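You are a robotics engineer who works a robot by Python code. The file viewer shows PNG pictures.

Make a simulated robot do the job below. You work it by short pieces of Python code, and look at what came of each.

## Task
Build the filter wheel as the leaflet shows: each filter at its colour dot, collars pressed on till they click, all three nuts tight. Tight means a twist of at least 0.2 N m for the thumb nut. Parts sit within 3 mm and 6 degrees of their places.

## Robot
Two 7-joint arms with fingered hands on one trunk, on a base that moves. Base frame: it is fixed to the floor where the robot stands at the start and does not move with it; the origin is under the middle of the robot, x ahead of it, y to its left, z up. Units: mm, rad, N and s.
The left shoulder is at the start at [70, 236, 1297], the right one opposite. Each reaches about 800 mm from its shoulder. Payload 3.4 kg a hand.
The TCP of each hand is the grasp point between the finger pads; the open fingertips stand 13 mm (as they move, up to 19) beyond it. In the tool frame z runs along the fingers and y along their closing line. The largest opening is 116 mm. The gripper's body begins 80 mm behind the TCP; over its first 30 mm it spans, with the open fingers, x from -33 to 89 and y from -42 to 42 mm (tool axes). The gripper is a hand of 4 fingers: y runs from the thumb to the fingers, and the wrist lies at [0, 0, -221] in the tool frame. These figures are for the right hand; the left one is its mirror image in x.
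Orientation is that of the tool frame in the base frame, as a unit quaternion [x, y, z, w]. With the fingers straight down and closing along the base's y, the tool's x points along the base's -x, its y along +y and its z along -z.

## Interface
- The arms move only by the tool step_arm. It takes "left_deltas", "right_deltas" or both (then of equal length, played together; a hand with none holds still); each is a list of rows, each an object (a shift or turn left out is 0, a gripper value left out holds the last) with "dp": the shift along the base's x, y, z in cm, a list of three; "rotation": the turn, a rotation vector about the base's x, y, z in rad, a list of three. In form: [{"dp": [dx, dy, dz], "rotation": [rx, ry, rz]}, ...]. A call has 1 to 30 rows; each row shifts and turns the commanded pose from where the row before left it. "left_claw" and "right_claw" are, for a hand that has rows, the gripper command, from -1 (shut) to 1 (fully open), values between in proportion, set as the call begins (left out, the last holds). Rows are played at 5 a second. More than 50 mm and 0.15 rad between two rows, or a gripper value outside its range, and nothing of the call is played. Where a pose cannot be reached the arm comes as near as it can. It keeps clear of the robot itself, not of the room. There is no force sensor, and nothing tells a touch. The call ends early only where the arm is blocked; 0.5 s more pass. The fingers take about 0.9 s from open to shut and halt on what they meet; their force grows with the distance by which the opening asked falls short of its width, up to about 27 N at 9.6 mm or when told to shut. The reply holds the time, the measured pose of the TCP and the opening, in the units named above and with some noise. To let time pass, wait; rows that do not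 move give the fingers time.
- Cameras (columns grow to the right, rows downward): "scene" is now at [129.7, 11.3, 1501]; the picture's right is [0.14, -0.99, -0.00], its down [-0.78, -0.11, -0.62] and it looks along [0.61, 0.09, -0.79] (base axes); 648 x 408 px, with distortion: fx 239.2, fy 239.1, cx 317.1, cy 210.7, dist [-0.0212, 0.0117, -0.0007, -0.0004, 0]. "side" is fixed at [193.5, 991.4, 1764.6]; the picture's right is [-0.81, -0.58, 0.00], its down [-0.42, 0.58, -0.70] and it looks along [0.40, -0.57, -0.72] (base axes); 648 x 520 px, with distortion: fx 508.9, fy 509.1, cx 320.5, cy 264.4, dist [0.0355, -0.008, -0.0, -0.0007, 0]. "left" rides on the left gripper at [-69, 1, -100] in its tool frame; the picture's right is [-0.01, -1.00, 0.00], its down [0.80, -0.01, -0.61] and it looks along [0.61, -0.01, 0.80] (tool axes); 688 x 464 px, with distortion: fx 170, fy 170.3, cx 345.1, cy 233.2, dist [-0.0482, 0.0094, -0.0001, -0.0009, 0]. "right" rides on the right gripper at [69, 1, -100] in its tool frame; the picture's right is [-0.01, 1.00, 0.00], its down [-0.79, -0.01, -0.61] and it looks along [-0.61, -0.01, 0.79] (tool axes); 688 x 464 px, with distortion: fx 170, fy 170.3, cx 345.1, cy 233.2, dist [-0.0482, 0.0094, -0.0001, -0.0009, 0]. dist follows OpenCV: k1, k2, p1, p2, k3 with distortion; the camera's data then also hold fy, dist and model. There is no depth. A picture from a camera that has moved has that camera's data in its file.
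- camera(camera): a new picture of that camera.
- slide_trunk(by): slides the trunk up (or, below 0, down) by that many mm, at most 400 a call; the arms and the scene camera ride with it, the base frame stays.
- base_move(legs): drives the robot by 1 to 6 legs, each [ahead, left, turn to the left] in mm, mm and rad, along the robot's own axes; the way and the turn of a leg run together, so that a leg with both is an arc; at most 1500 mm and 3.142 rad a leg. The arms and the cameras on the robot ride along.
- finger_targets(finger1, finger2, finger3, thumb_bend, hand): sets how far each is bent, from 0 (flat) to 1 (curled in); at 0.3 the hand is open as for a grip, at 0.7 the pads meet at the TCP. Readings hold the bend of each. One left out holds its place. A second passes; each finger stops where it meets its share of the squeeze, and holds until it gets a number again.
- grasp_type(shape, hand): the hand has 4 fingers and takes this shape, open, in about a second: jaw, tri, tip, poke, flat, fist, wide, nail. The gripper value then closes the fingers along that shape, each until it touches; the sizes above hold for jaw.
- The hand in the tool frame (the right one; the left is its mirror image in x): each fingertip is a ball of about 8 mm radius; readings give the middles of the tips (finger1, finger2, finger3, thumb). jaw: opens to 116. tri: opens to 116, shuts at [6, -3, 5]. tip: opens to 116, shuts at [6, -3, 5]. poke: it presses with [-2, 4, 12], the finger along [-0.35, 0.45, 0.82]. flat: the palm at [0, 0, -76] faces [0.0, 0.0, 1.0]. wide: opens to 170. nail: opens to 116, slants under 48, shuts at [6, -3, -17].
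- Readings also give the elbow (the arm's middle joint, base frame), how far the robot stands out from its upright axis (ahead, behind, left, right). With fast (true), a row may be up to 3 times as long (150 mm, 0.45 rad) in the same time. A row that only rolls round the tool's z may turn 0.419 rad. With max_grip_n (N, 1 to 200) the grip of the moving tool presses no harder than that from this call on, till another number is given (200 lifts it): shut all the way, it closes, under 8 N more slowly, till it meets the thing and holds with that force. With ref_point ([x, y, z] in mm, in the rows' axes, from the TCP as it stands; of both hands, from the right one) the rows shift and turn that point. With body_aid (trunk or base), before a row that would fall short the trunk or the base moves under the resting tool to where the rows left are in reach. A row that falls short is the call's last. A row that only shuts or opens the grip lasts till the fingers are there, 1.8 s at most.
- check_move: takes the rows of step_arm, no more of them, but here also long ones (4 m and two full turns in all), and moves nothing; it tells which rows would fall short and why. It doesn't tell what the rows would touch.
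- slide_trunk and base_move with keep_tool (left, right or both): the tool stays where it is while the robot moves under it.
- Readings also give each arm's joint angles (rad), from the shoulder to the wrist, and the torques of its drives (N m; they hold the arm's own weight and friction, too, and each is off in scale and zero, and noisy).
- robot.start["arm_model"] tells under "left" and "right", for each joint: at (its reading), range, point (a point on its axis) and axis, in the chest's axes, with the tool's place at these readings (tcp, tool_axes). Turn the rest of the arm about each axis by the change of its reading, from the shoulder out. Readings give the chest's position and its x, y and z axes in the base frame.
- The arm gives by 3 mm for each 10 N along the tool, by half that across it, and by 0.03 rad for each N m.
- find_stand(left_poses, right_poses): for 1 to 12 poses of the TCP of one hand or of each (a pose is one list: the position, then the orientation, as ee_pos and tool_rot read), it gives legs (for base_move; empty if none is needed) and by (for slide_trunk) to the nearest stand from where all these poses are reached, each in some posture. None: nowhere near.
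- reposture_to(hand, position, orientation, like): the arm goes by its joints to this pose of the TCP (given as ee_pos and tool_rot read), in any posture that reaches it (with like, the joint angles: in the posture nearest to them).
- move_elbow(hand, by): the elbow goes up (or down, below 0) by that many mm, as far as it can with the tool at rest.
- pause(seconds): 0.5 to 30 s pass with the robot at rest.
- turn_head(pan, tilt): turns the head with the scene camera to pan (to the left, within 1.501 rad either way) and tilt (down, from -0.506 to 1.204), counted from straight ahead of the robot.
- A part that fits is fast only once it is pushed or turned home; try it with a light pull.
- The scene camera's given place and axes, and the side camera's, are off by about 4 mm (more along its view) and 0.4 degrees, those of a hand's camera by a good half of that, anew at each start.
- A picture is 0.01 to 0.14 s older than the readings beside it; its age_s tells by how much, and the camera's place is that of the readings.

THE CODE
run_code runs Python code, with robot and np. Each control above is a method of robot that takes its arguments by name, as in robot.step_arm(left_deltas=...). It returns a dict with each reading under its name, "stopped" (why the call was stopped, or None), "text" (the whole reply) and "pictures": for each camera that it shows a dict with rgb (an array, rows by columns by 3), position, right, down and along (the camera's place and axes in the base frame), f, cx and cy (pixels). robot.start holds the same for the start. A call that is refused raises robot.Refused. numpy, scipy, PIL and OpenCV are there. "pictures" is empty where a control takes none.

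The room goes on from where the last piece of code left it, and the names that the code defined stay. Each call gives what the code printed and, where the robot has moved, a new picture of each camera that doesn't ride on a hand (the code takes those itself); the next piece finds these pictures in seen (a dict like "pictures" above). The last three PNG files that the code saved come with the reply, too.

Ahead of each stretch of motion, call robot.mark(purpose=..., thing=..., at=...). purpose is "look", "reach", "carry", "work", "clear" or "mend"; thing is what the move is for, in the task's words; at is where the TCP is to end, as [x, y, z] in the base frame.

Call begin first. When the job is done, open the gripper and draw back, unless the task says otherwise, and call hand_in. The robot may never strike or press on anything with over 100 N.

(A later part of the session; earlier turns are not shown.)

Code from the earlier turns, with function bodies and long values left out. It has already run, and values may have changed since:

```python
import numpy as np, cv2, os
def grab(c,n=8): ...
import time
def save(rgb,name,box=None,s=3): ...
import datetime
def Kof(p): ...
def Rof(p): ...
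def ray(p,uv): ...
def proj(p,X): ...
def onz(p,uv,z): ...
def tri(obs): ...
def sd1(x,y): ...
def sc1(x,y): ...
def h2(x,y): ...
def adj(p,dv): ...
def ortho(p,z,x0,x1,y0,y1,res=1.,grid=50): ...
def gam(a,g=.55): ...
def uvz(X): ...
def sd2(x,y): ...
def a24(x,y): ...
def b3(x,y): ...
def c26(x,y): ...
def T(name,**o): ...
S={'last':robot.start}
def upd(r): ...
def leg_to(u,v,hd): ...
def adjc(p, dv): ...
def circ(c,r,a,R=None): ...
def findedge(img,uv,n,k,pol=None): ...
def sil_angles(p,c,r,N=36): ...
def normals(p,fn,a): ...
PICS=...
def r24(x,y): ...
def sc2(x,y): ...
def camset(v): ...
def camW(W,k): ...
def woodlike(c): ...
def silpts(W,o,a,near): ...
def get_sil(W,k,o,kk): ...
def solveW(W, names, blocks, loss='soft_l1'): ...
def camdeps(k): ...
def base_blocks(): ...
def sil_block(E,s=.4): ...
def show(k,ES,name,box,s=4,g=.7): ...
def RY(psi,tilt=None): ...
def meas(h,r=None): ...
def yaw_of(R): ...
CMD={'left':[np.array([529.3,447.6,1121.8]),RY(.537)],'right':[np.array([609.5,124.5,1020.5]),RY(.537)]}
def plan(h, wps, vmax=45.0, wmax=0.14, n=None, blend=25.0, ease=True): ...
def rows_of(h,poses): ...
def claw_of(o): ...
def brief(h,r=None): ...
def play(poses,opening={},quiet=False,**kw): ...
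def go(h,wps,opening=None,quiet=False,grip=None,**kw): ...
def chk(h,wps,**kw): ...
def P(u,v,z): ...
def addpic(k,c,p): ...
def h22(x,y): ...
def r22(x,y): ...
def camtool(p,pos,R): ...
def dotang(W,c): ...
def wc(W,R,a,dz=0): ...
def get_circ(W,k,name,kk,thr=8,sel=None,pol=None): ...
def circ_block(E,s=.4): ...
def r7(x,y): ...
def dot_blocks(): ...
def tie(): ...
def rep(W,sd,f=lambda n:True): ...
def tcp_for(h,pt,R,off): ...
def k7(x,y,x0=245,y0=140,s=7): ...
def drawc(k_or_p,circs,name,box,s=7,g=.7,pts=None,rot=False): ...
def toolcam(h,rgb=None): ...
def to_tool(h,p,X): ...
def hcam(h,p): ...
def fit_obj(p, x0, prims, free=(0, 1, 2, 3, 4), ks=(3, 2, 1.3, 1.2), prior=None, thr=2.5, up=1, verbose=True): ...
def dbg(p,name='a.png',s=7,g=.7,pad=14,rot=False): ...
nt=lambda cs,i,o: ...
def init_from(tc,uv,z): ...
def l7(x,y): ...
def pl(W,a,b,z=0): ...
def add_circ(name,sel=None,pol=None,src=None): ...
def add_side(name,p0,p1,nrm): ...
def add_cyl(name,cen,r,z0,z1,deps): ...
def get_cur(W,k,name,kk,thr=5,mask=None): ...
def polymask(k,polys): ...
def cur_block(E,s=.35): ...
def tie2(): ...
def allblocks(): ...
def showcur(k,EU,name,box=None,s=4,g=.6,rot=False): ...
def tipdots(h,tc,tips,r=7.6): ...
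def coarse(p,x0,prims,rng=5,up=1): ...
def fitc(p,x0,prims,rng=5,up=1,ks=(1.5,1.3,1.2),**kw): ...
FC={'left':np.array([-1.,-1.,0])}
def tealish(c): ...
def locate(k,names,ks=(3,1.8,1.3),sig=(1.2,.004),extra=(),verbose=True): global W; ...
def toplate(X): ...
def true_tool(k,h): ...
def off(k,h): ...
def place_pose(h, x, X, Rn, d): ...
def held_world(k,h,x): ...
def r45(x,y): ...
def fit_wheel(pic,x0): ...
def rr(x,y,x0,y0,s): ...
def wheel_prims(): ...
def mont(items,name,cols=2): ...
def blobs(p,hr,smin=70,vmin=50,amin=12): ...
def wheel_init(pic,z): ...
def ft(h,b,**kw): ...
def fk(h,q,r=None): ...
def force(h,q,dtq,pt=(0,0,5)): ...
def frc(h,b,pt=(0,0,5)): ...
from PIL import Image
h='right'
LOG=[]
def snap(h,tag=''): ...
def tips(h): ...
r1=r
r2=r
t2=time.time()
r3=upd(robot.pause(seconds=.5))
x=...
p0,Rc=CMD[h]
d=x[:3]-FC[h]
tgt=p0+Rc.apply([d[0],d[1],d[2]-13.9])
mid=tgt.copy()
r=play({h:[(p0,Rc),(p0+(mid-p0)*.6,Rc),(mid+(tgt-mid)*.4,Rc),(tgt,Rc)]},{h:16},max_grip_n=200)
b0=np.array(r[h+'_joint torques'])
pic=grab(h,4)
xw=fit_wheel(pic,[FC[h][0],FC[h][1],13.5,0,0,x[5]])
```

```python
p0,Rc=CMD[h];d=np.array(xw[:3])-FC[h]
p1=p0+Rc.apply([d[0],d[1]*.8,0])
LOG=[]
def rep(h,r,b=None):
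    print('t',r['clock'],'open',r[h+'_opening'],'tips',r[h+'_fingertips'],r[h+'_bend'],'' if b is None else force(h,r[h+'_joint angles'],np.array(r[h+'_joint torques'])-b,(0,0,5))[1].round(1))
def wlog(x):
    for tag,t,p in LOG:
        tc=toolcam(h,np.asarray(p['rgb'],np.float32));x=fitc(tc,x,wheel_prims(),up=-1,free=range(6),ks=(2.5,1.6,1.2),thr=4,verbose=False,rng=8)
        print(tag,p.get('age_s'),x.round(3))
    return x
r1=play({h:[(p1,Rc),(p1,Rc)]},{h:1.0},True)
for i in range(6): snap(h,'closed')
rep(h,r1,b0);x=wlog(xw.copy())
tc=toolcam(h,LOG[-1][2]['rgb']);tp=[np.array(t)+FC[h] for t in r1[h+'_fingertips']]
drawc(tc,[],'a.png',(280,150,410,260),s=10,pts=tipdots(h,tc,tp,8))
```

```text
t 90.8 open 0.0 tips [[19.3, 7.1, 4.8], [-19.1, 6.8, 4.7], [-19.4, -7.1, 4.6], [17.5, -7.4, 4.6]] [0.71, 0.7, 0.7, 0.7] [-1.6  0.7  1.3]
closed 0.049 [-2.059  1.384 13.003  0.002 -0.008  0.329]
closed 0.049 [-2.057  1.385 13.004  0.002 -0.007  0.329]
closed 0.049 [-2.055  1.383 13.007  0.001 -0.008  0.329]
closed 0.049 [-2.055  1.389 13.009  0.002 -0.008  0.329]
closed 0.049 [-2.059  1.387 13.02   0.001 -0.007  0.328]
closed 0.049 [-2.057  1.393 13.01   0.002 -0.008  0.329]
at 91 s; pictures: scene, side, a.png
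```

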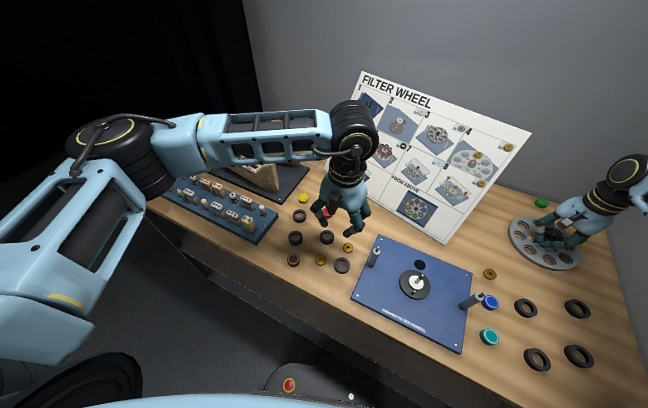

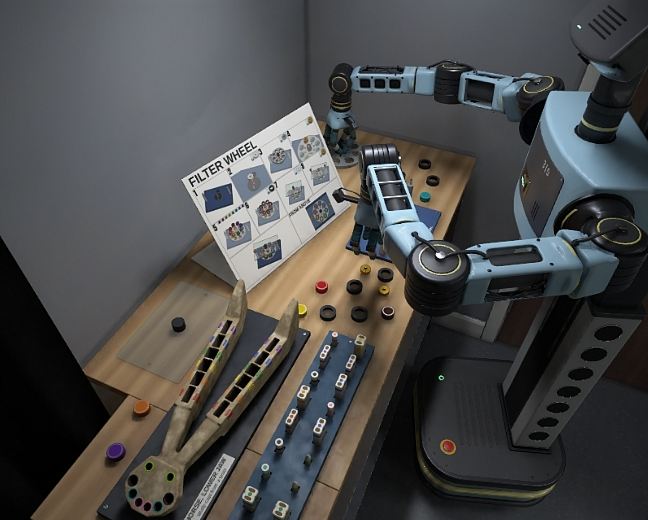

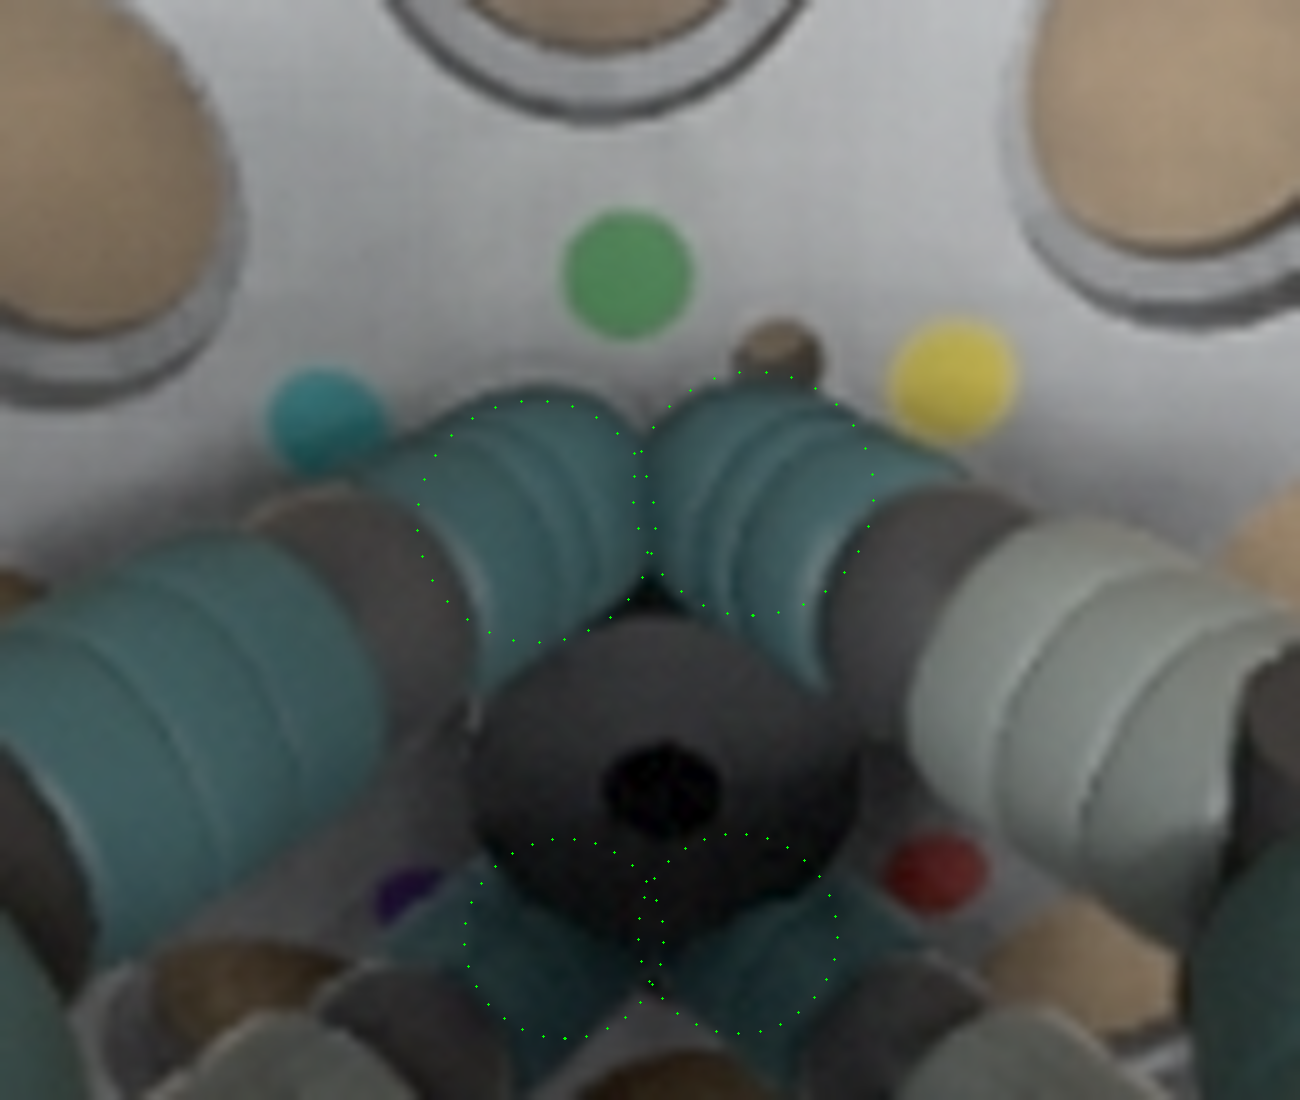

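```python
p0,Rc=CMD[h];LOG=[]
robot.mark(purpose='carry',thing='wheel',at=[float(v) for v in p0+[0,0,10]])
r2=play({h:[(p0+[0,0,10],Rc)]},{},True)
for i in range(12): snap(h,'up')
rep(h,r2,b0);x=wlog(x.copy())
save(LOG[0][2]['rgb'],'a.png',(230,70,460,290),5)
```

```text
t 91.7 open 0.0 tips [[19.5, 2.8, 5.6], [-18.8, 3.3, 2.4], [-18.7, -3.4, 3.0], [19.2, -1.7, 1.7]] [0.72, 0.73, 0.72, 0.75] [ 1.  -1.8 -3.3]
up 0.046 [ 2.806  0.837 14.477 -0.012 -0.01   0.38 ]
up 0.046 [-0.525  8.657 20.7   -0.045 -0.014  0.362]
up 0.046 [-1.561  8.292 24.714 -0.003 -0.005  0.378]
up 0.046 [-1.604  8.286 24.834 -0.001 -0.005  0.379]
up 0.046 [-1.6    8.296 24.803 -0.    -0.006  0.379]
up 0.046 [-1.599  8.29  24.815 -0.001 -0.006  0.379]
up 0.046 [-1.6    8.281 24.805 -0.001 -0.006  0.379]
up 0.046 [-1.599  8.286 24.812 -0.001 -0.006  0.379]
up 0.046 [-1.6    8.297 24.814 -0.001 -0.006  0.379]
up 0.046 [-1.601  8.29  24.82  -0.001 -0.006  0.379]
up 0.046 [-1.601  8.286 24.814 -0.001 -0.006  0.379]
up 0.046 [-1.601  8.301 24.827 -0.    -0.005  0.379]
at 92 s; pictures: scene, side, a.png
```

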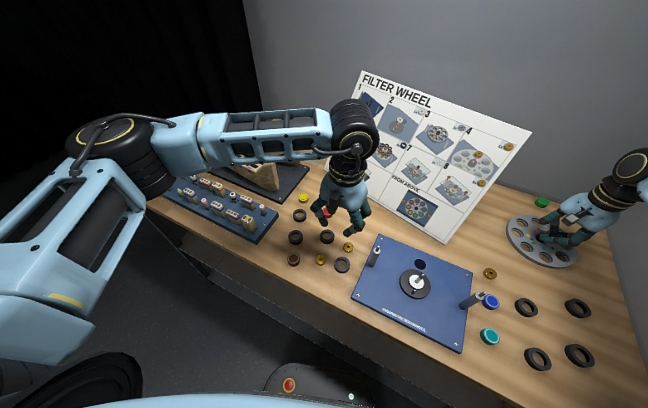

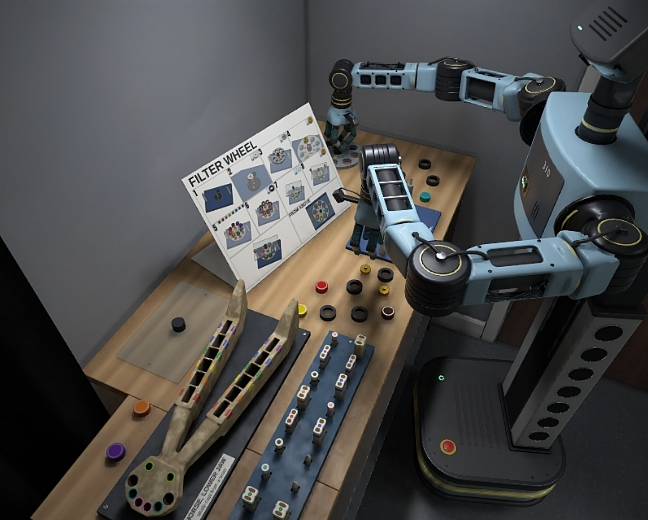

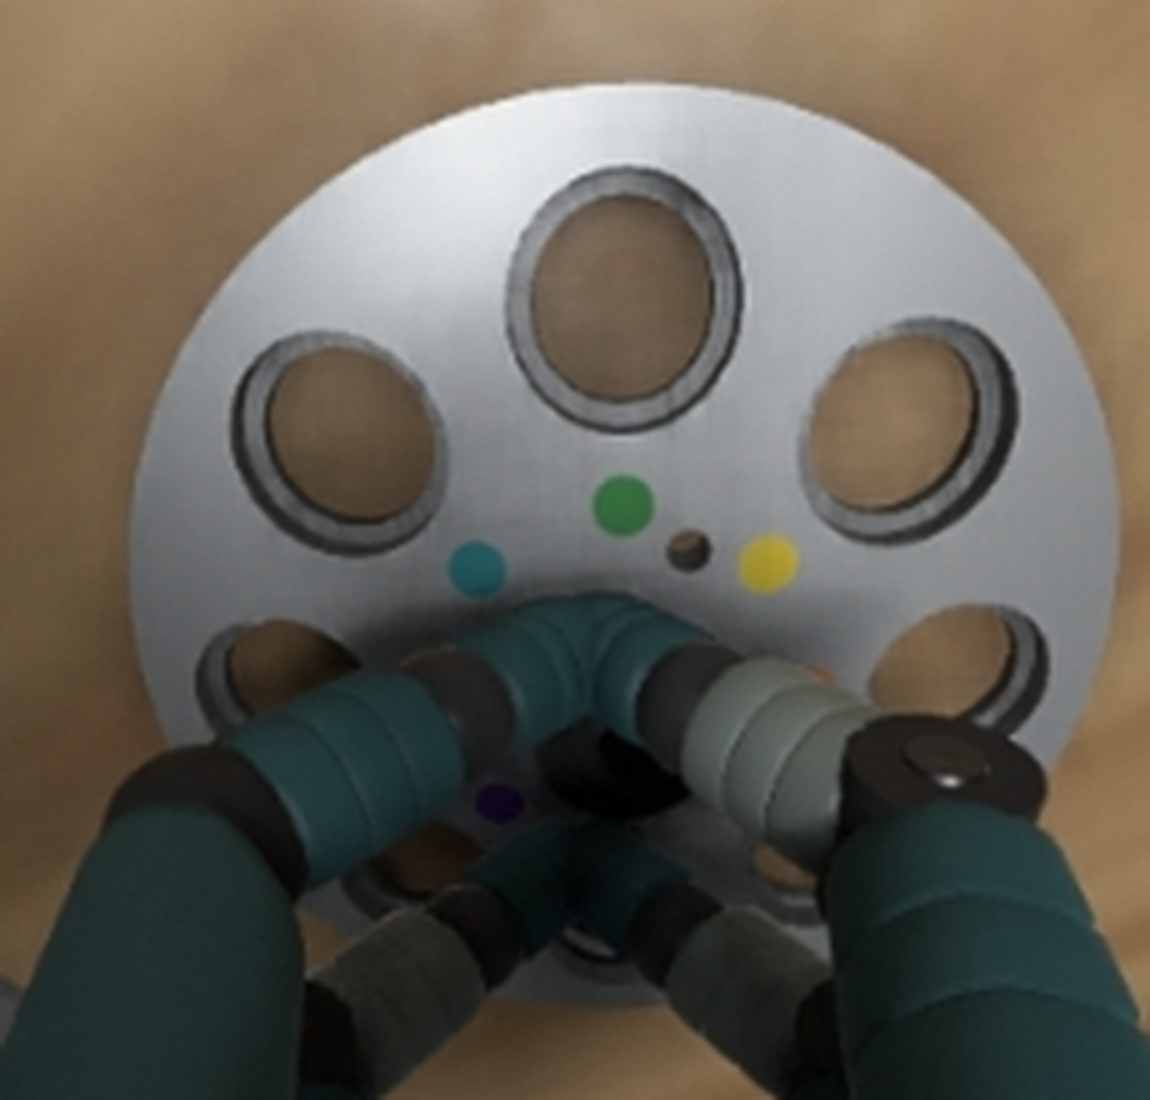

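```python
for i in (0,1,2):
    p=LOG[i][2];tc=toolcam(h,np.asarray(p['rgb'],np.float32))
    for z in (15,19,23):
        xx=fitc(tc,[-1.6,8,z,0,0,.37],wheel_prims(),up=-1,free=range(6),ks=(3,2,1.6,1.2),thr=4,rng=6)
    if i==0: dbg(tc,'a.png',s=4.5,rot=True)
print(S['last']['text'])
```

```text
fit [-1.6    8.295 24.814 -0.001 -0.006  0.379] sd [0.017 0.028 0.052 0.001 0.001 0.001] n [26, 28, 38, 41, 19, 39, 20, 76, 17] med px 0.092
fit [-1.6    8.294 24.815 -0.001 -0.006  0.379] sd [0.017 0.028 0.052 0.001 0.001 0.001] n [26, 28, 38, 41, 19, 39, 20, 76, 17] med px 0.091
fit [-1.6    8.294 24.814 -0.001 -0.006  0.379] sd [0.017 0.028 0.052 0.001 0.001 0.001] n [26, 28, 38, 41, 19, 39, 20, 76, 17] med px 0.091
fit [-1.597  8.286 24.804 -0.001 -0.006  0.379] sd [0.017 0.028 0.053 0.001 0.001 0.001] n [26, 28, 38, 41, 19, 39, 20, 76, 14] med px 0.087
fit [-1.596  8.285 24.805 -0.001 -0.006  0.379] sd [0.017 0.027 0.053 0.001 0.001 0.001] n [26, 28, 38, 41, 19, 39, 20, 76, 15] med px 0.087
fit [-1.597  8.284 24.805 -0.001 -0.006  0.379] sd [0.017 0.028 0.054 0.001 0.001 0.001] n [26, 28, 38, 41, 19, 39, 20, 76, 14] med px 0.088
fit [-1.598  8.29  24.824 -0.001 -0.005  0.379] sd [0.017 0.027 0.051 0.001 0.001 0.001] n [26, 28, 38, 41, 19, 39, 20, 77, 15] med px 0.081
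fit [-1.598  8.29  24.824 -0.001 -0.005  0.379] sd [0.017 0.027 0.051 0.001 0.001 0.001] n [26, 28, 38, 41, 19, 39, 20, 77, 15] med px 0.084
fit [-1.598  8.291 24.826 -0.001 -0.005  0.379] sd [0.017 0.027 0.051 0.001 0.001 0.001] n [26, 28, 38, 41, 19, 39, 20, 77, 15] med px 0.083
clock: 91.7
left_ee_pos: [577.1, 256.5, 973.6]
left_tool_rot: [-0.094, 0.996, 0.002, 0.0]
left_opening: 36.3
left_shape: jaw
left_bend: [0.57, 0.58, 0.58, 0.57]
left_fingertips: [[-18.9, 26.1, 5.1], [19.0, 26.4, 3.8], [19.0, -26.5, 5.2], [-18.6, -26.8, 5.4]]
left_joint angles: [1.522, 0.332, -1.52, 1.693, -1.616, 1.614, -0.559]
left_joint torques: [13.64, -0.63, 5.66, 0.06, -0.02, -0.06, 0.0]
left_elbow: [348.0, 456.0, 1188.7]
right_ee_pos: [933.0, -155.8, 885.9]
right_tool_rot: [0.232, 0.973, -0.001, -0.001]
right_opening: 0.0
right_shape: jaw
right_bend: [0.72, 0.73, 0.72, 0.75]
right_fingertips: [[19.5, 2.8, 5.6], [-18.8, 3.3, 2.4], [-18.7, -3.4, 3.0], [19.2, -1.7, 1.7]]
right_joint angles: [1.18, 1.002, -1.182, 0.88, 1.379, -1.482, -0.723]
right_joint torques: [8.98, 2.84, 4.19, 0.65, 0.12, 0.6, -0.1]
right_elbow: [638.4, -242.3, 1143.1]
right joints allow a turn about the tool's z of: [3.665, -2.269]
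trunk travel left (down, up): [-704.0, 236.0]
robot x, y, heading: [208.1, 29.6, 0.54]
stands out: [581.0, 263.0, 353.0, 576.0]
chest position: [212.8, 29.0, 1196.5]
chest axes: [[0.8597, 0.5108, -0.0023], [-0.5108, 0.8597, 0.0014], [0.0027, 0.0, 1.0]]
head pan, tilt: [0.145, 0.906]
at 92 s; pictures: a.png
```

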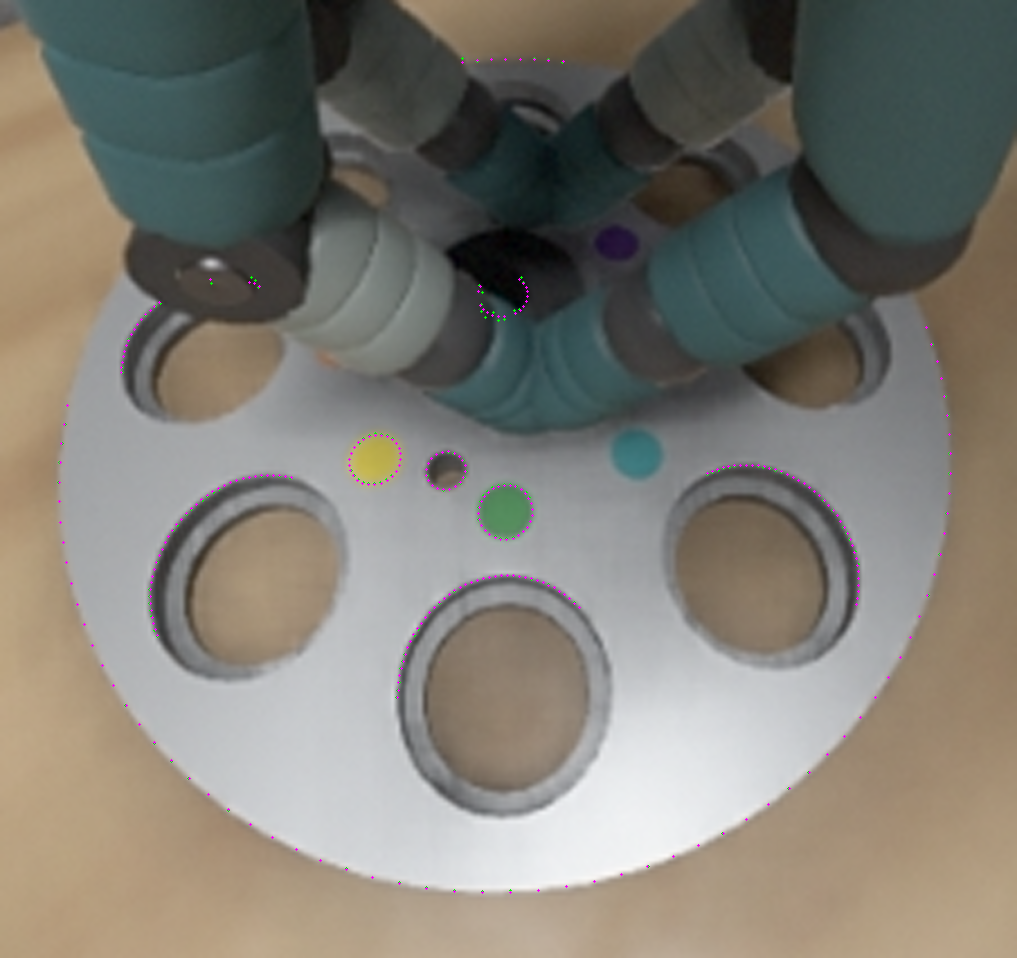

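```python
x=xx.copy();p0,Rc=CMD[h];d=x[:3]-FC[h]-[0,.5,0]
tgt=p0+Rc.apply([d[0],d[1],d[2]-1.3-13.4]);print(d,tgt)
robot.mark(purpose='mend',thing='wheel',at=[float(v) for v in tgt])
ft(h,.70)
mid=tgt.copy();mid[2]=p0[2]+.5
r1=play({h:[(mid,Rc),(mid+(tgt-mid)*.5,Rc),(tgt,Rc),(tgt,Rc)]},{},True)
LOG=[]
for i in range(4): snap(h,'seated')
rep(h,r1,b0);x=wlog(np.array([-2,1,13.5,0,0,x[5]]))
tc=toolcam(h,LOG[-1][2]['rgb']);tp=[np.array(t)+FC[h] for t in r1[h+'_fingertips']]
drawc(tc,[],'a.png',(280,150,410,260),s=10,pts=tipdots(h,tc,tp,8))
```

```text
[ 0.60237491  7.24117098 25.32619602] [ 935.57290033 -147.74719959  874.31144319]
right t 93.2 pos [ 932.  -153.3  886. ] err [-0.9  1.2  1.1] rerr [ 0.004  0.001 -0.002] yaw -0.468 open 0.4 
  q [1.178, 1.005, -1.18, 0.885, 1.381, -1.478, -0.721] tq [9.18, 4.3, 3.9, 0.34, 0.01, -0.4, -0.14] 
  elbow [638.5, -242.6, 1142.8] tips [[19.0, 7.3, 4.5], [-18.8, 10.8, 5.7], [-19.2, -9.0, 5.4], [17.9, -7.1, 4.9]] [0.7, 0.68, 0.69, 0.69]
t 94.7 open 1.1 tips [[18.2, 9.6, 3.5], [-19.0, 7.6, 5.0], [-18.8, -7.9, 4.3], [17.8, -7.3, 4.9]] [0.7, 0.7, 0.7, 0.7] [-0.8  0.1  0.7]
seated 0.034 [-1.809  2.468 13.066  0.003 -0.007  0.384]
seated 0.034 [-1.809  2.468 13.075  0.003 -0.007  0.384]
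seated 0.034 [-1.808  2.472 13.073  0.003 -0.007  0.384]
seated 0.034 [-1.808  2.474 13.065  0.003 -0.007  0.384]
at 95 s; pictures: scene, side, a.png
```

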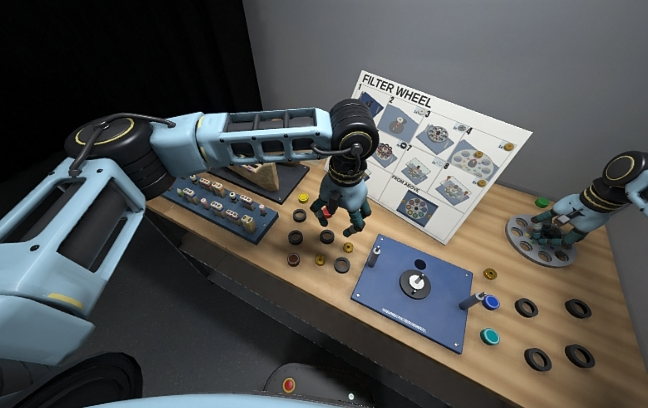

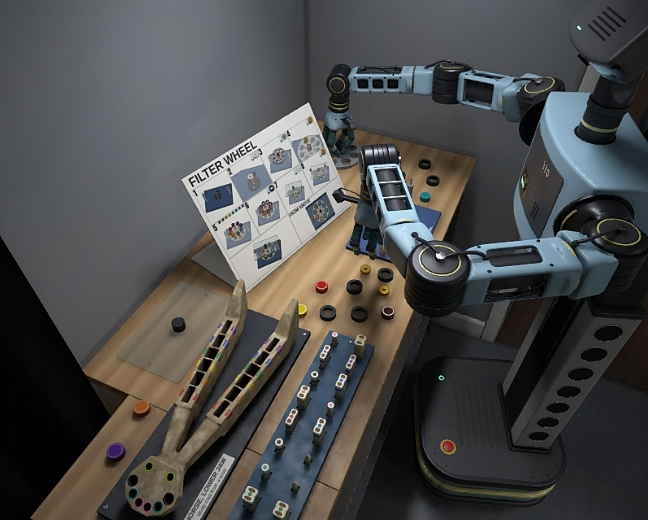

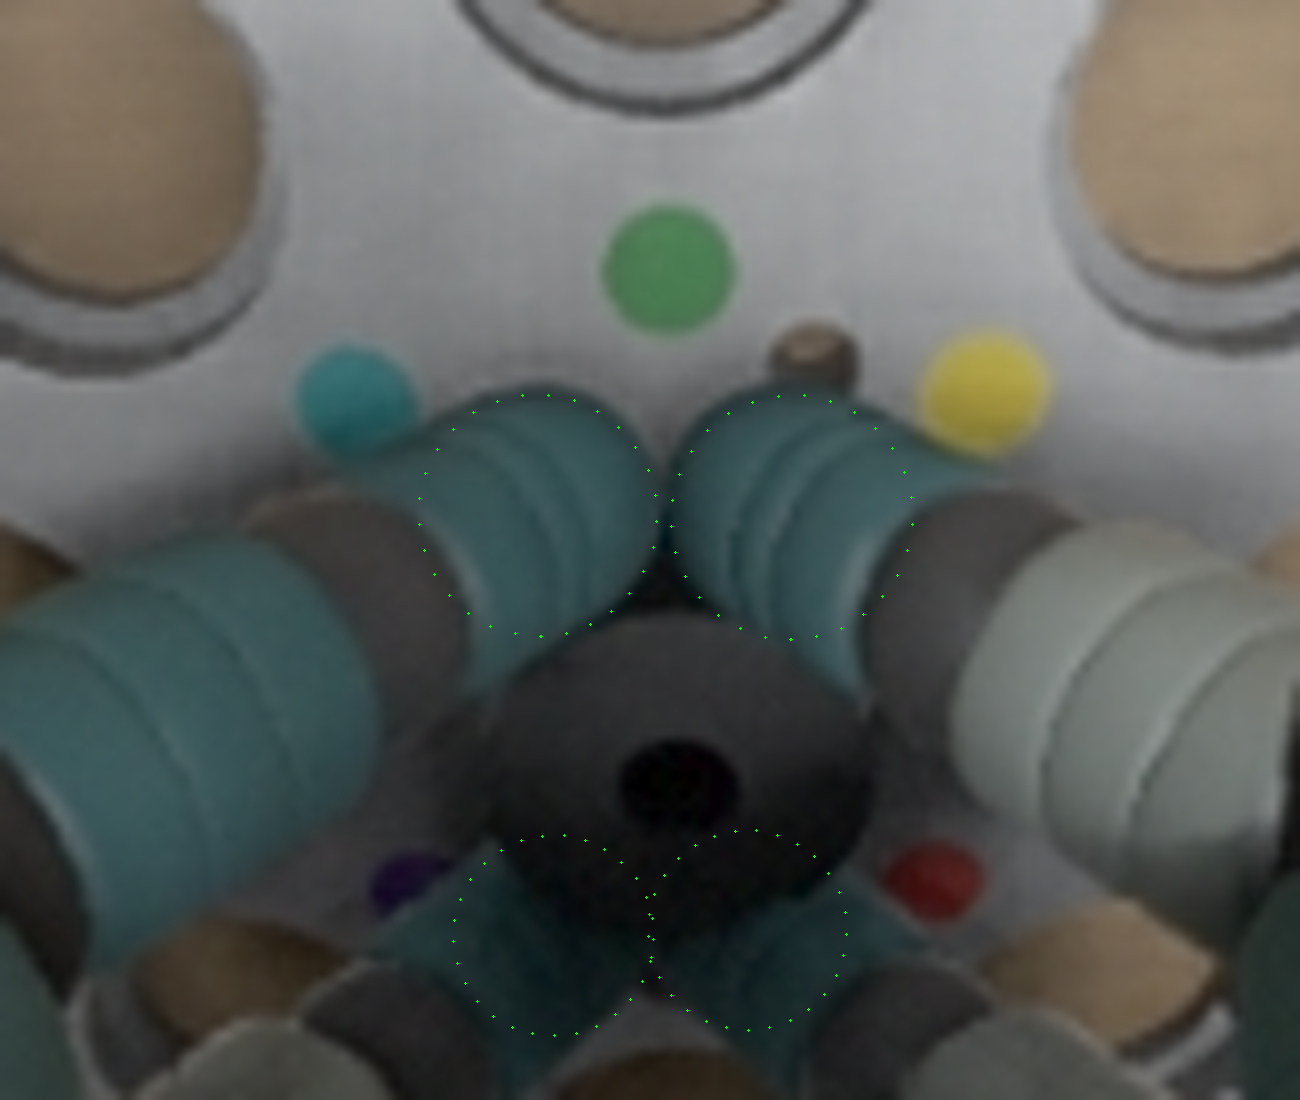

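```python
p0,Rc=CMD[h];LOG=[]
robot.mark(purpose='carry',thing='wheel',at=[float(v) for v in p0+[0,0,10]])
r2=play({h:[(p0+[0,0,10],Rc)]},{},True)
for i in range(10): snap(h,'up')
rep(h,r2,b0)
def wfit(p,x0,zs=(14,18,22,25)):
    tc=toolcam('right',np.asarray(p['rgb'],np.float32));best=None
    for z in zs:
        x=fitc(tc,[x0[0],x0[1],z,0,0,x0[5]],wheel_prims(),up=-1,free=range(6),ks=(3,2,1.6,1.2),thr=4,rng=6,verbose=False)
        m,e=S['dbg'];sc=np.sum(np.linalg.norm(m-e,axis=1)<.3)
        if best is None or sc>best[0]: best=(sc,x)
    return best
for tag,t,p in LOG:
    sc,xx=wfit(p,x);print(p['age_s'],sc,xx.round(3))
save(LOG[0][2]['rgb'],'a.png',(230,70,460,290),5)
```

```text
t 95.6 open 1.0 tips [[18.6, 7.6, 4.4], [-18.4, 7.6, 5.0], [-19.4, -7.8, 4.6], [19.1, -8.0, 5.3]] [0.7, 0.7, 0.7, 0.7] [-0.7  0.3  2. ]
0.03 300 [-1.89   3.513 22.354  0.002 -0.007  0.371]
0.03 298 [-1.89   3.525 22.351  0.002 -0.007  0.371]
0.03 304 [-1.888  3.512 22.338  0.002 -0.008  0.371]
0.03 298 [-1.891  3.517 22.348  0.002 -0.007  0.371]
0.03 300 [-1.89   3.513 22.355  0.002 -0.007  0.371]
0.03 301 [-1.882  3.511 22.325  0.002 -0.007  0.371]
0.03 306 [-1.891  3.518 22.349  0.002 -0.007  0.371]
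0.03 303 [-1.888  3.514 22.346  0.002 -0.007  0.371]
0.03 300 [-1.888  3.509 22.33   0.002 -0.008  0.371]
0.03 303 [-1.889  3.517 22.35   0.002 -0.007  0.371]
at 96 s; pictures: scene, side, a.png
```

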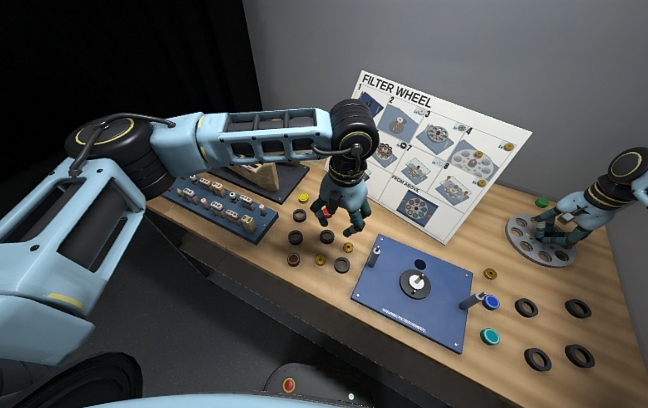

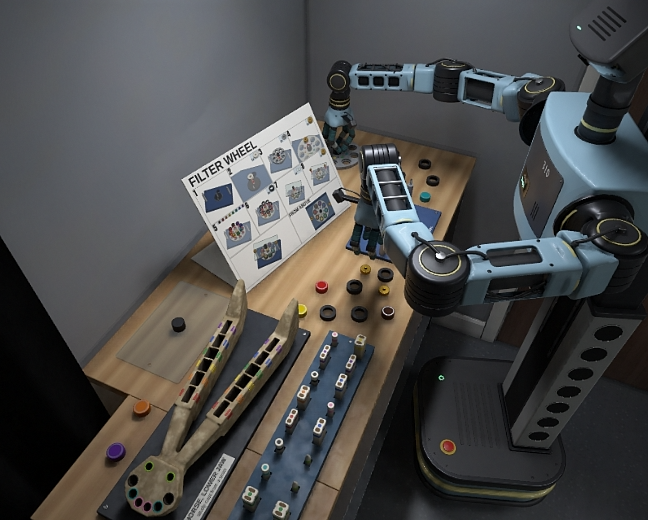

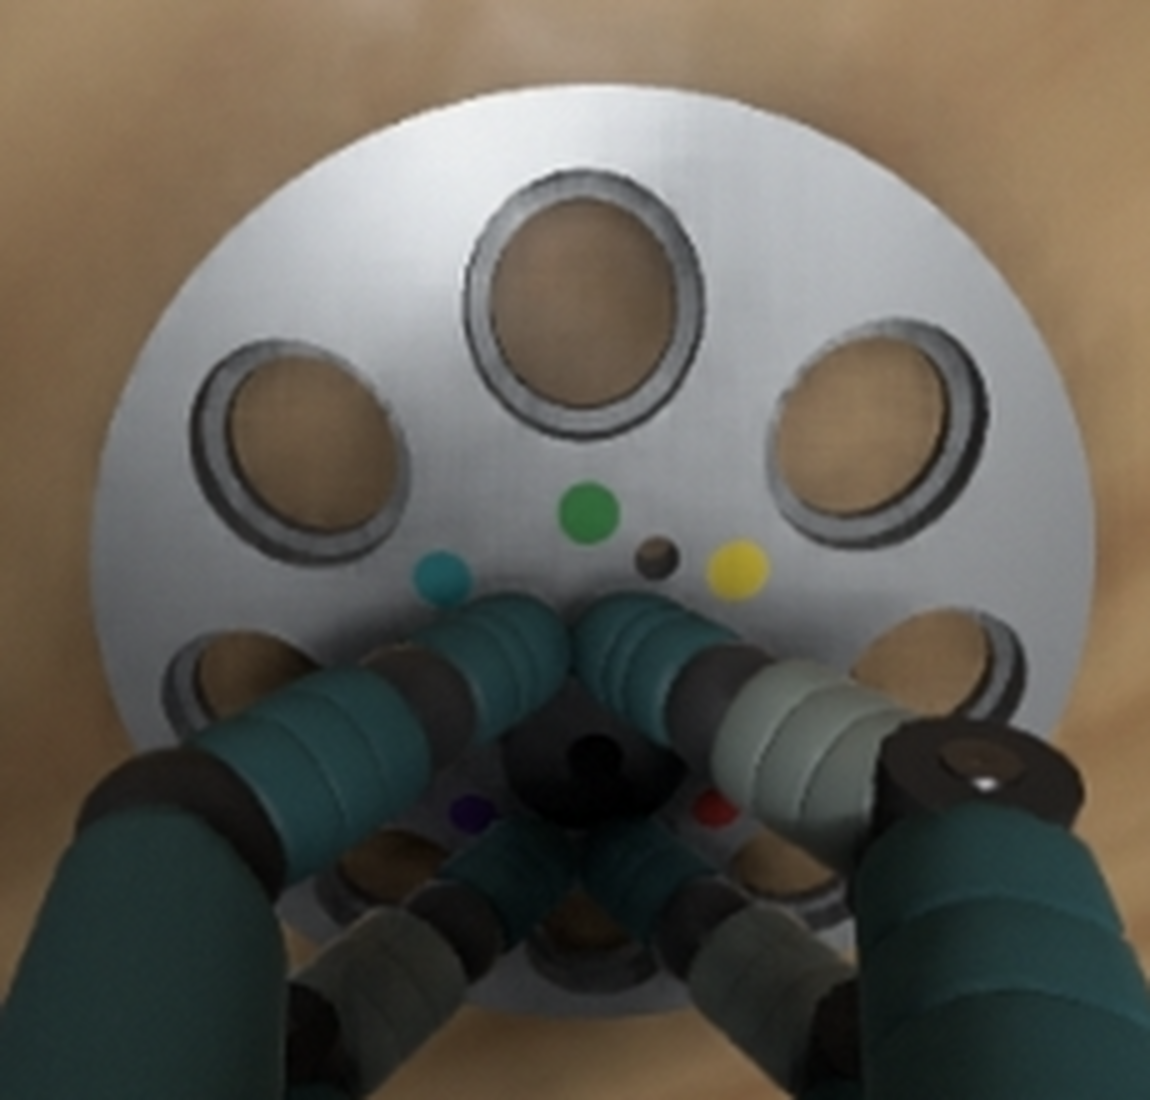

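```python
print({k:v[0] for k,v in PICS.items()})
def fingerview(h,rgb,name,s=5):
    tc=toolcam(h,np.asarray(rgb,np.float32));X=FC[h][0]+(19 if h=='right' else -19)
    ys=np.arange(-110,110,1/s);zs=np.arange(-75,25,1/s)
    Y,Zz=np.meshgrid(ys,zs);P3=np.stack([np.full(Y.size,X),Y.ravel()+FC[h][1],Zz.ravel()+FC[h][2]],1)
    uv=proj(tc,P3).reshape(*Y.shape,2).astype(np.float32)
    a=cv2.remap(gam(tc['rgb'],.6).astype(np.float32),uv[...,0],uv[...,1],cv2.INTER_CUBIC);a=np.ascontiguousarray(np.clip(a,0,255).astype(np.uint8))
    for y in range(-100,101,10): cv2.line(a,(int((y+110)*s),0),(int((y+110)*s),a.shape[0]),(255,255,0) if y%50==0 else (160,160,60),1)
    for z in range(-70,21,10): cv2.line(a,(0,int((z+75)*s)),(a.shape[1],int((z+75)*s)),(255,255,0) if z%50==0 else (160,160,60),1)
    if name: Image.fromarray(a).save(name)
    return a
a1=fingerview('right',PICS['r1'][1]['rgb'],None,6);a2=fingerview('right',LOG[0][2]['rgb'],None,6);a3=fingerview('left',grab('left',4)['rgb'],None,6)
Image.fromarray(np.vstack([a1,a3,a2])).save('a.png')
```

```text
{'sc1': 'scene', 'sd1': 'side', 'l1': 'left', 'r1': 'right', 'sc2': 'scene', 'l2': 'left', 'r2': 'right', 'l3': 'left', 'r3': 'right', 'sc3': 'scene', 'l4': 'left', 'l7': 'left', 'l9': 'left', 'l10': 'left', 'l11': 'left', 'l12': 'left', 'l13': 'left', 'r4': 'right'}
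at 96 s; pictures: a.png
```

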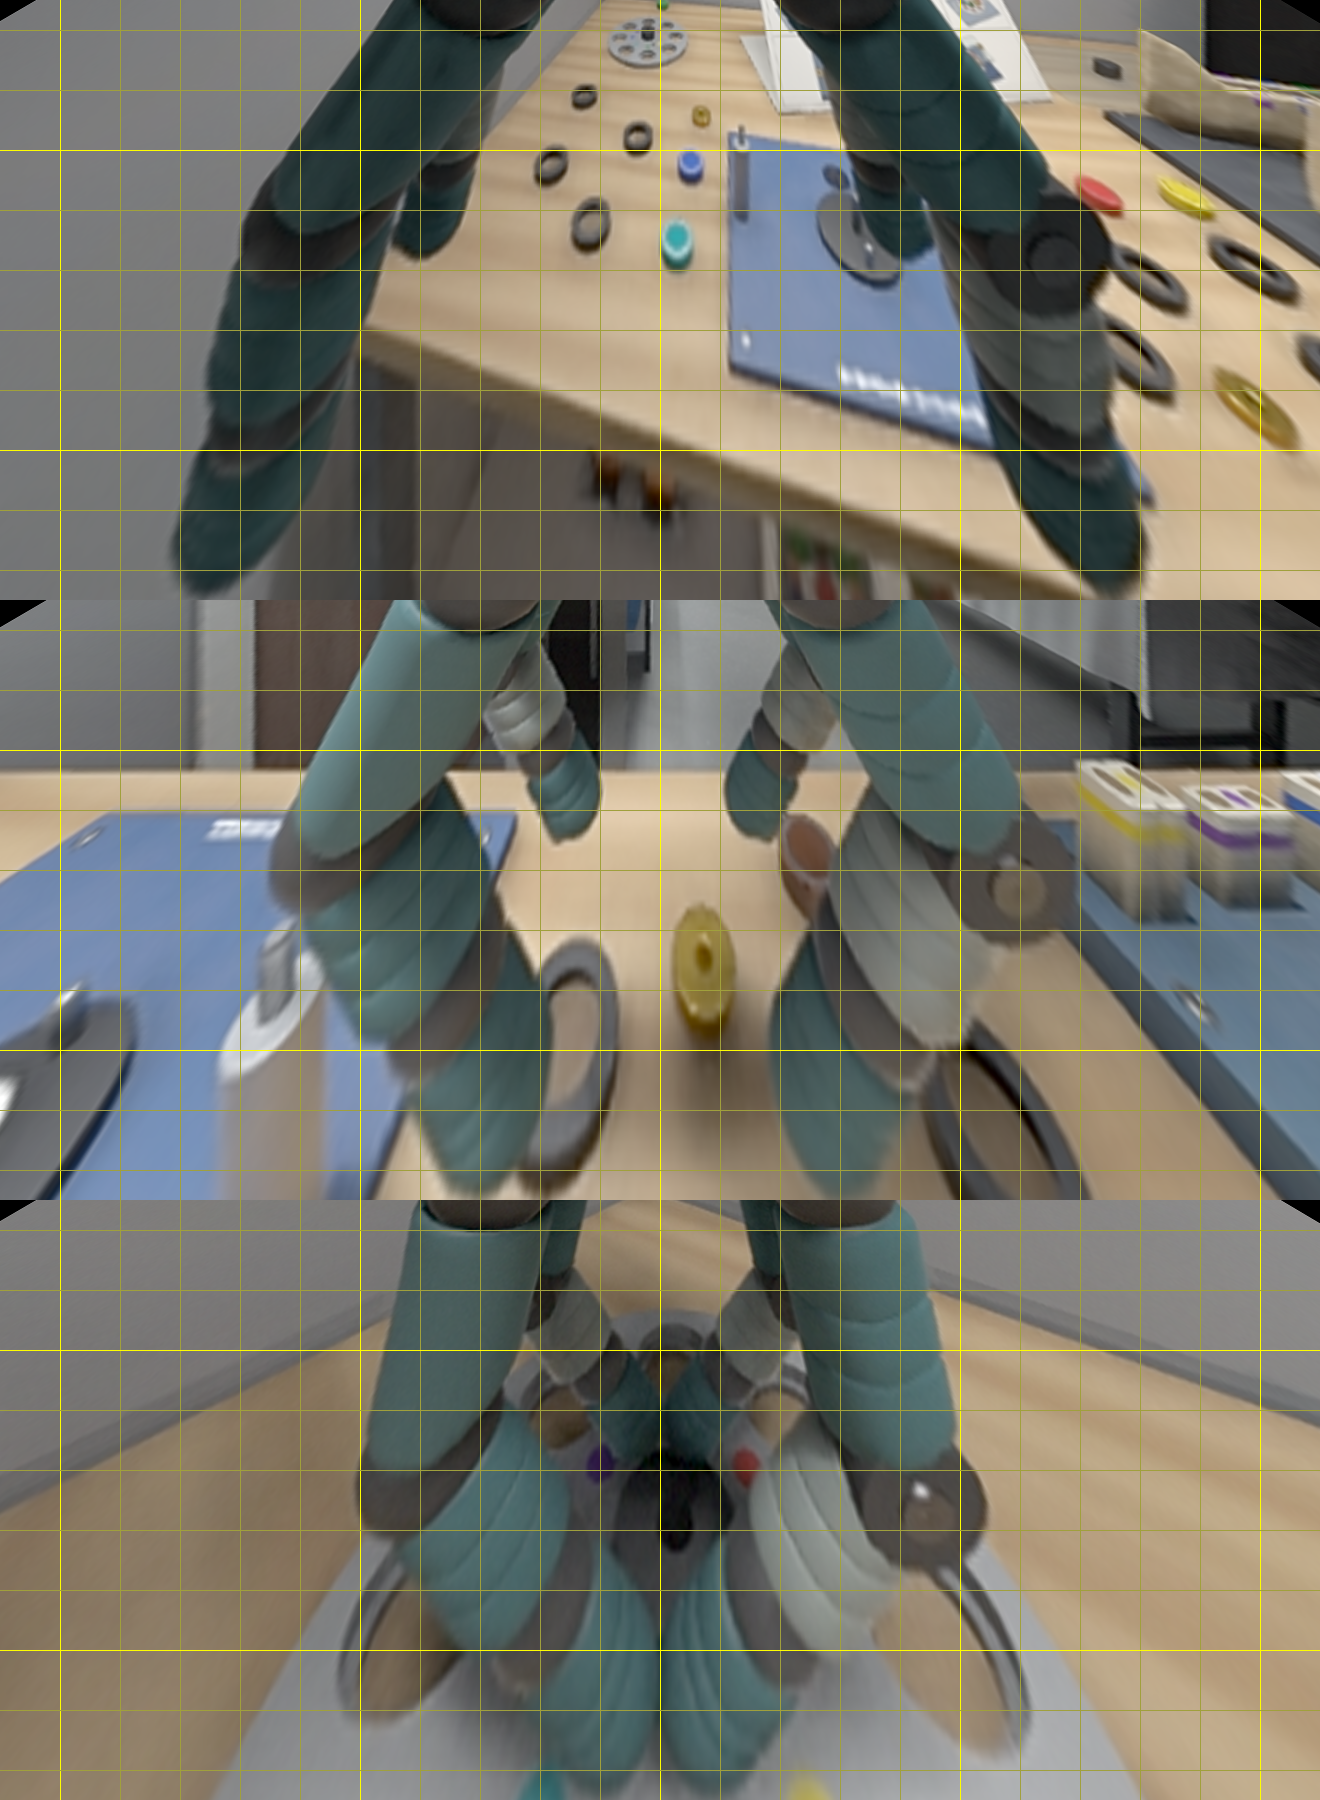

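```python
FC['right']=np.array([-1.75,.7,-.5])
x=xx.copy();p0,Rc=CMD[h];d=x[:3]-FC[h]-[19,0,13.8]
tgt=p0+Rc.apply(d);print(d,tgt)
robot.mark(purpose='mend',thing='wheel',at=[float(v) for v in tgt])
mid=tgt.copy();mid[2]=p0[2]
r1=play({h:[(p0,Rc),(p0+(mid-p0)*.5,Rc),(mid+(tgt-mid)*.4,Rc),(tgt,Rc)]},{h:38},max_grip_n=12)
print(r1['right_shape'])
b0=np.array(r1[h+'_joint torques'])
pic=grab(h,4);sc,xw=wfit(pic,[17,0,0,0,0,x[5]],zs=(13.5,));print(sc,xw.round(3),xw[:3]-FC[h])
tc=toolcam(h,pic['rgb']);tp=[np.array(t)+FC[h] for t in r1[h+'_fingertips']]
drawc(tc,[],'a.png',(260,130,430,260),s=8,pts=tipdots(h,tc,tp,8))
```

```text
[-19.13930963   2.81686218   9.05019683] [ 953.93505142 -153.83647648  875.26124636]
right t 97.3 pos [ 954.3 -155.1  874.9] err [ 0.4 -1.3 -0.4] rerr [ 0.005  0.003 -0.002] yaw -0.468 open 37.7 
  q [1.229, 0.846, -1.178, 0.583, 1.342, -1.456, -0.862] tq [10.73, 3.51, 3.17, 0.97, 0.0, 0.13, -0.09] 
  elbow [650.2, -201.7, 1138.7] tips [[18.9, 27.6, 3.7], [-19.4, 27.5, 4.9], [-19.3, -26.7, 4.1], [19.3, -27.5, 4.9]] [0.57, 0.57, 0.57, 0.57]
jaw
344 [17.595  0.075 13.568  0.002 -0.007  0.372] [19.34492742 -0.62520427 14.06774453]
at 97 s; pictures: scene, side, a.png
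```

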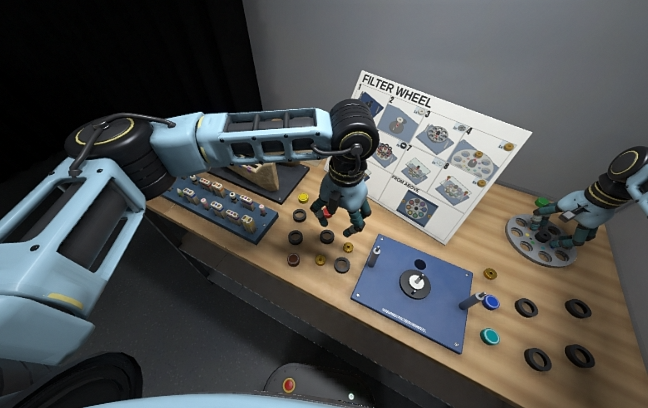

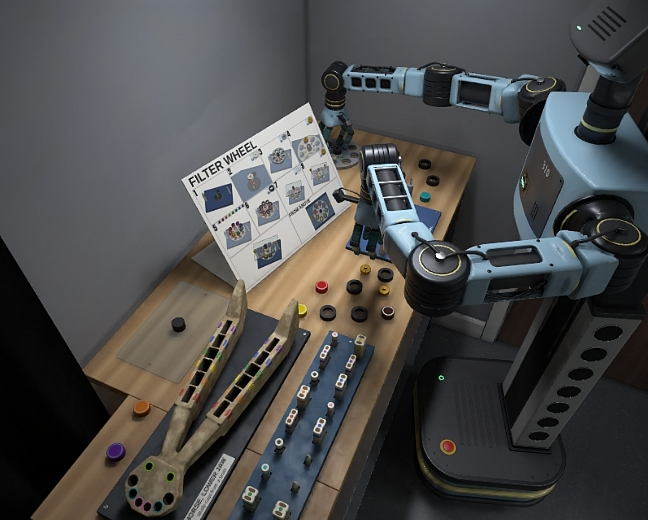

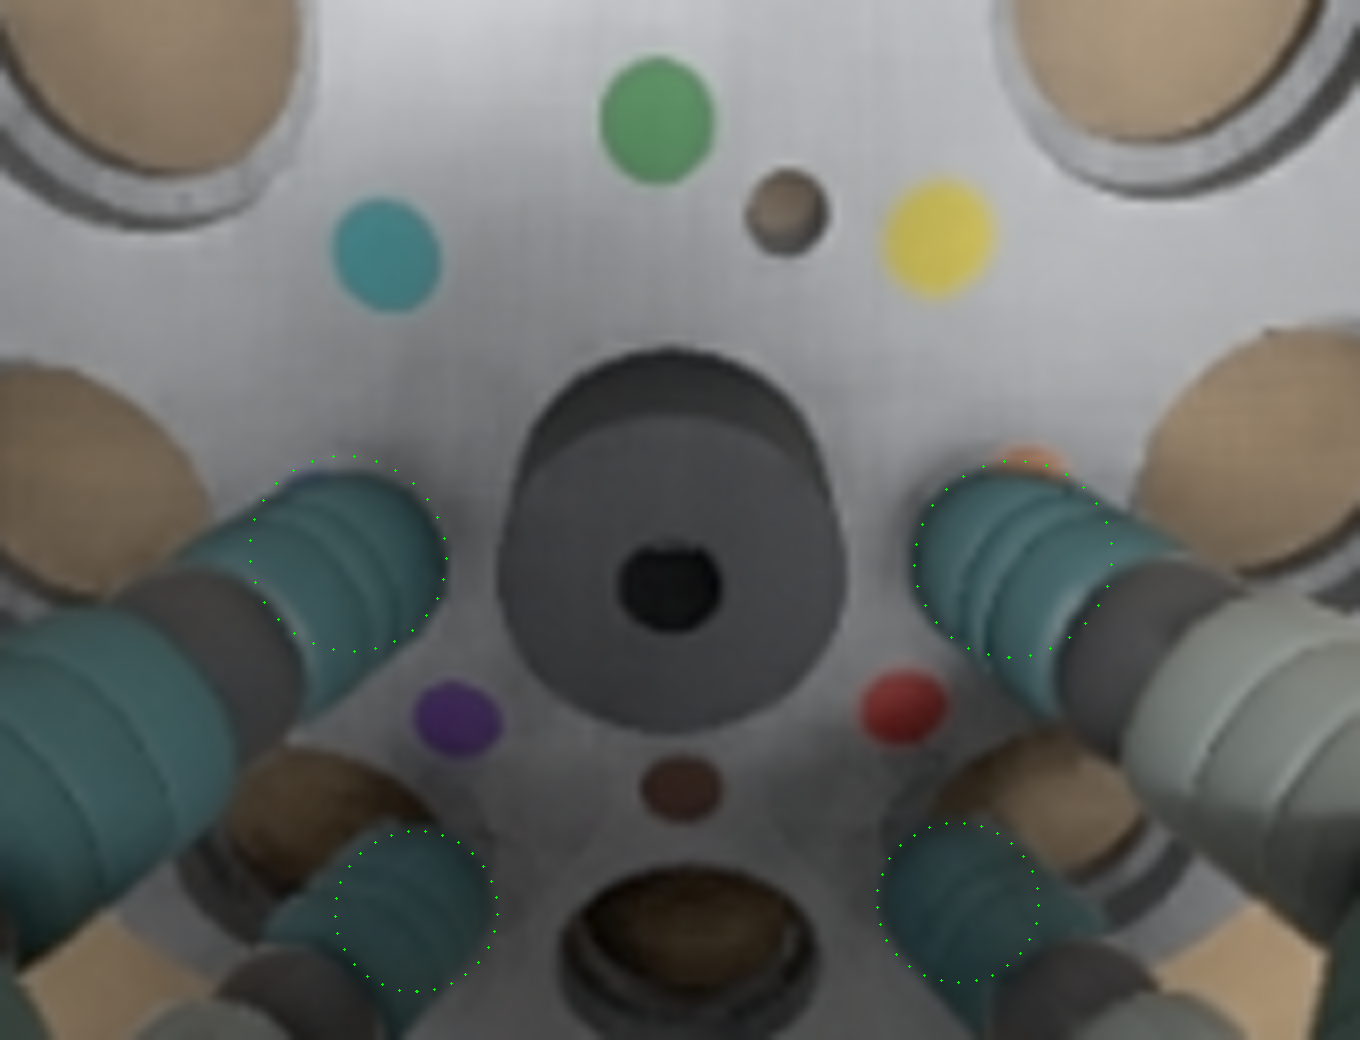

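```python
p0,Rc=CMD[h];LOG=[]
r1=play({h:[(p0,Rc)]},{h:0},True,max_grip_n=12);snap(h,'c1');snap(h,'c2')
r2=upd(robot.pause(seconds=.5));snap(h,'p1');snap(h,'p2')
rep(h,r1,b0);rep(h,r2,b0)
def wfit2(p,cands):
    tc=toolcam('right',np.asarray(p['rgb'],np.float32));best=None
    for c in cands:
        x=fitc(tc,c,wheel_prims(),up=-1,free=range(6),ks=(3,2,1.6,1.2),thr=4,rng=6,verbose=False)
        m,e=S['dbg'];sc=np.sum(np.linalg.norm(m-e,axis=1)<.3)
        if best is None or sc>best[0]: best=(sc,x)
        if sc>260: break
    return best
def cands(x): return [np.array([x[0]+a,x[1]+b,x[2]+c,0,0,x[5]]) for a,b,c in [(0,0,0),(0,0,6),(7,0,0),(-7,0,0),(0,7,0),(0,-7,0),(0,0,11),(14,0,2),(-14,0,2),(7,0,8),(-7,0,8)]]
x=xw
for tag,t,p in LOG:
    sc,x=wfit2(p,cands(x));print(tag,p['age_s'],sc,x.round(3))
tc=toolcam(h,LOG[-1][2]['rgb']);tp=[np.array(t)+FC[h] for t in r2[h+'_fingertips']]
drawc(tc,[],'a.png',(260,130,430,260),s=8,pts=tipdots(h,tc,tp,8))
```

```text
t 98.8 open 15.9 tips [[20.3, 20.6, 4.5], [-18.6, 6.0, 4.9], [-19.6, -9.7, 5.9], [19.2, -21.3, 4.5]] [0.61, 0.71, 0.69, 0.61] [-0.4  0.1  0.6]
t 99.4 open 13.5 tips [[19.2, 20.1, 5.4], [-19.4, 5.7, 4.5], [-18.8, -8.0, 4.9], [18.9, -20.2, 4.1]] [0.62, 0.71, 0.7, 0.62] [-0.4 -0.5  0.3]
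c1 0.028 346 [17.64   0.037 13.196  0.002 -0.006  0.371]
c2 0.028 345 [17.639  0.031 13.191  0.002 -0.007  0.371]
p1 0.036 341 [17.56   0.332 13.652  0.002 -0.006  0.371]
p2 0.036 343 [17.571  0.33  13.613  0.002 -0.007  0.371]
at 99 s; pictures: scene, side, a.png
```

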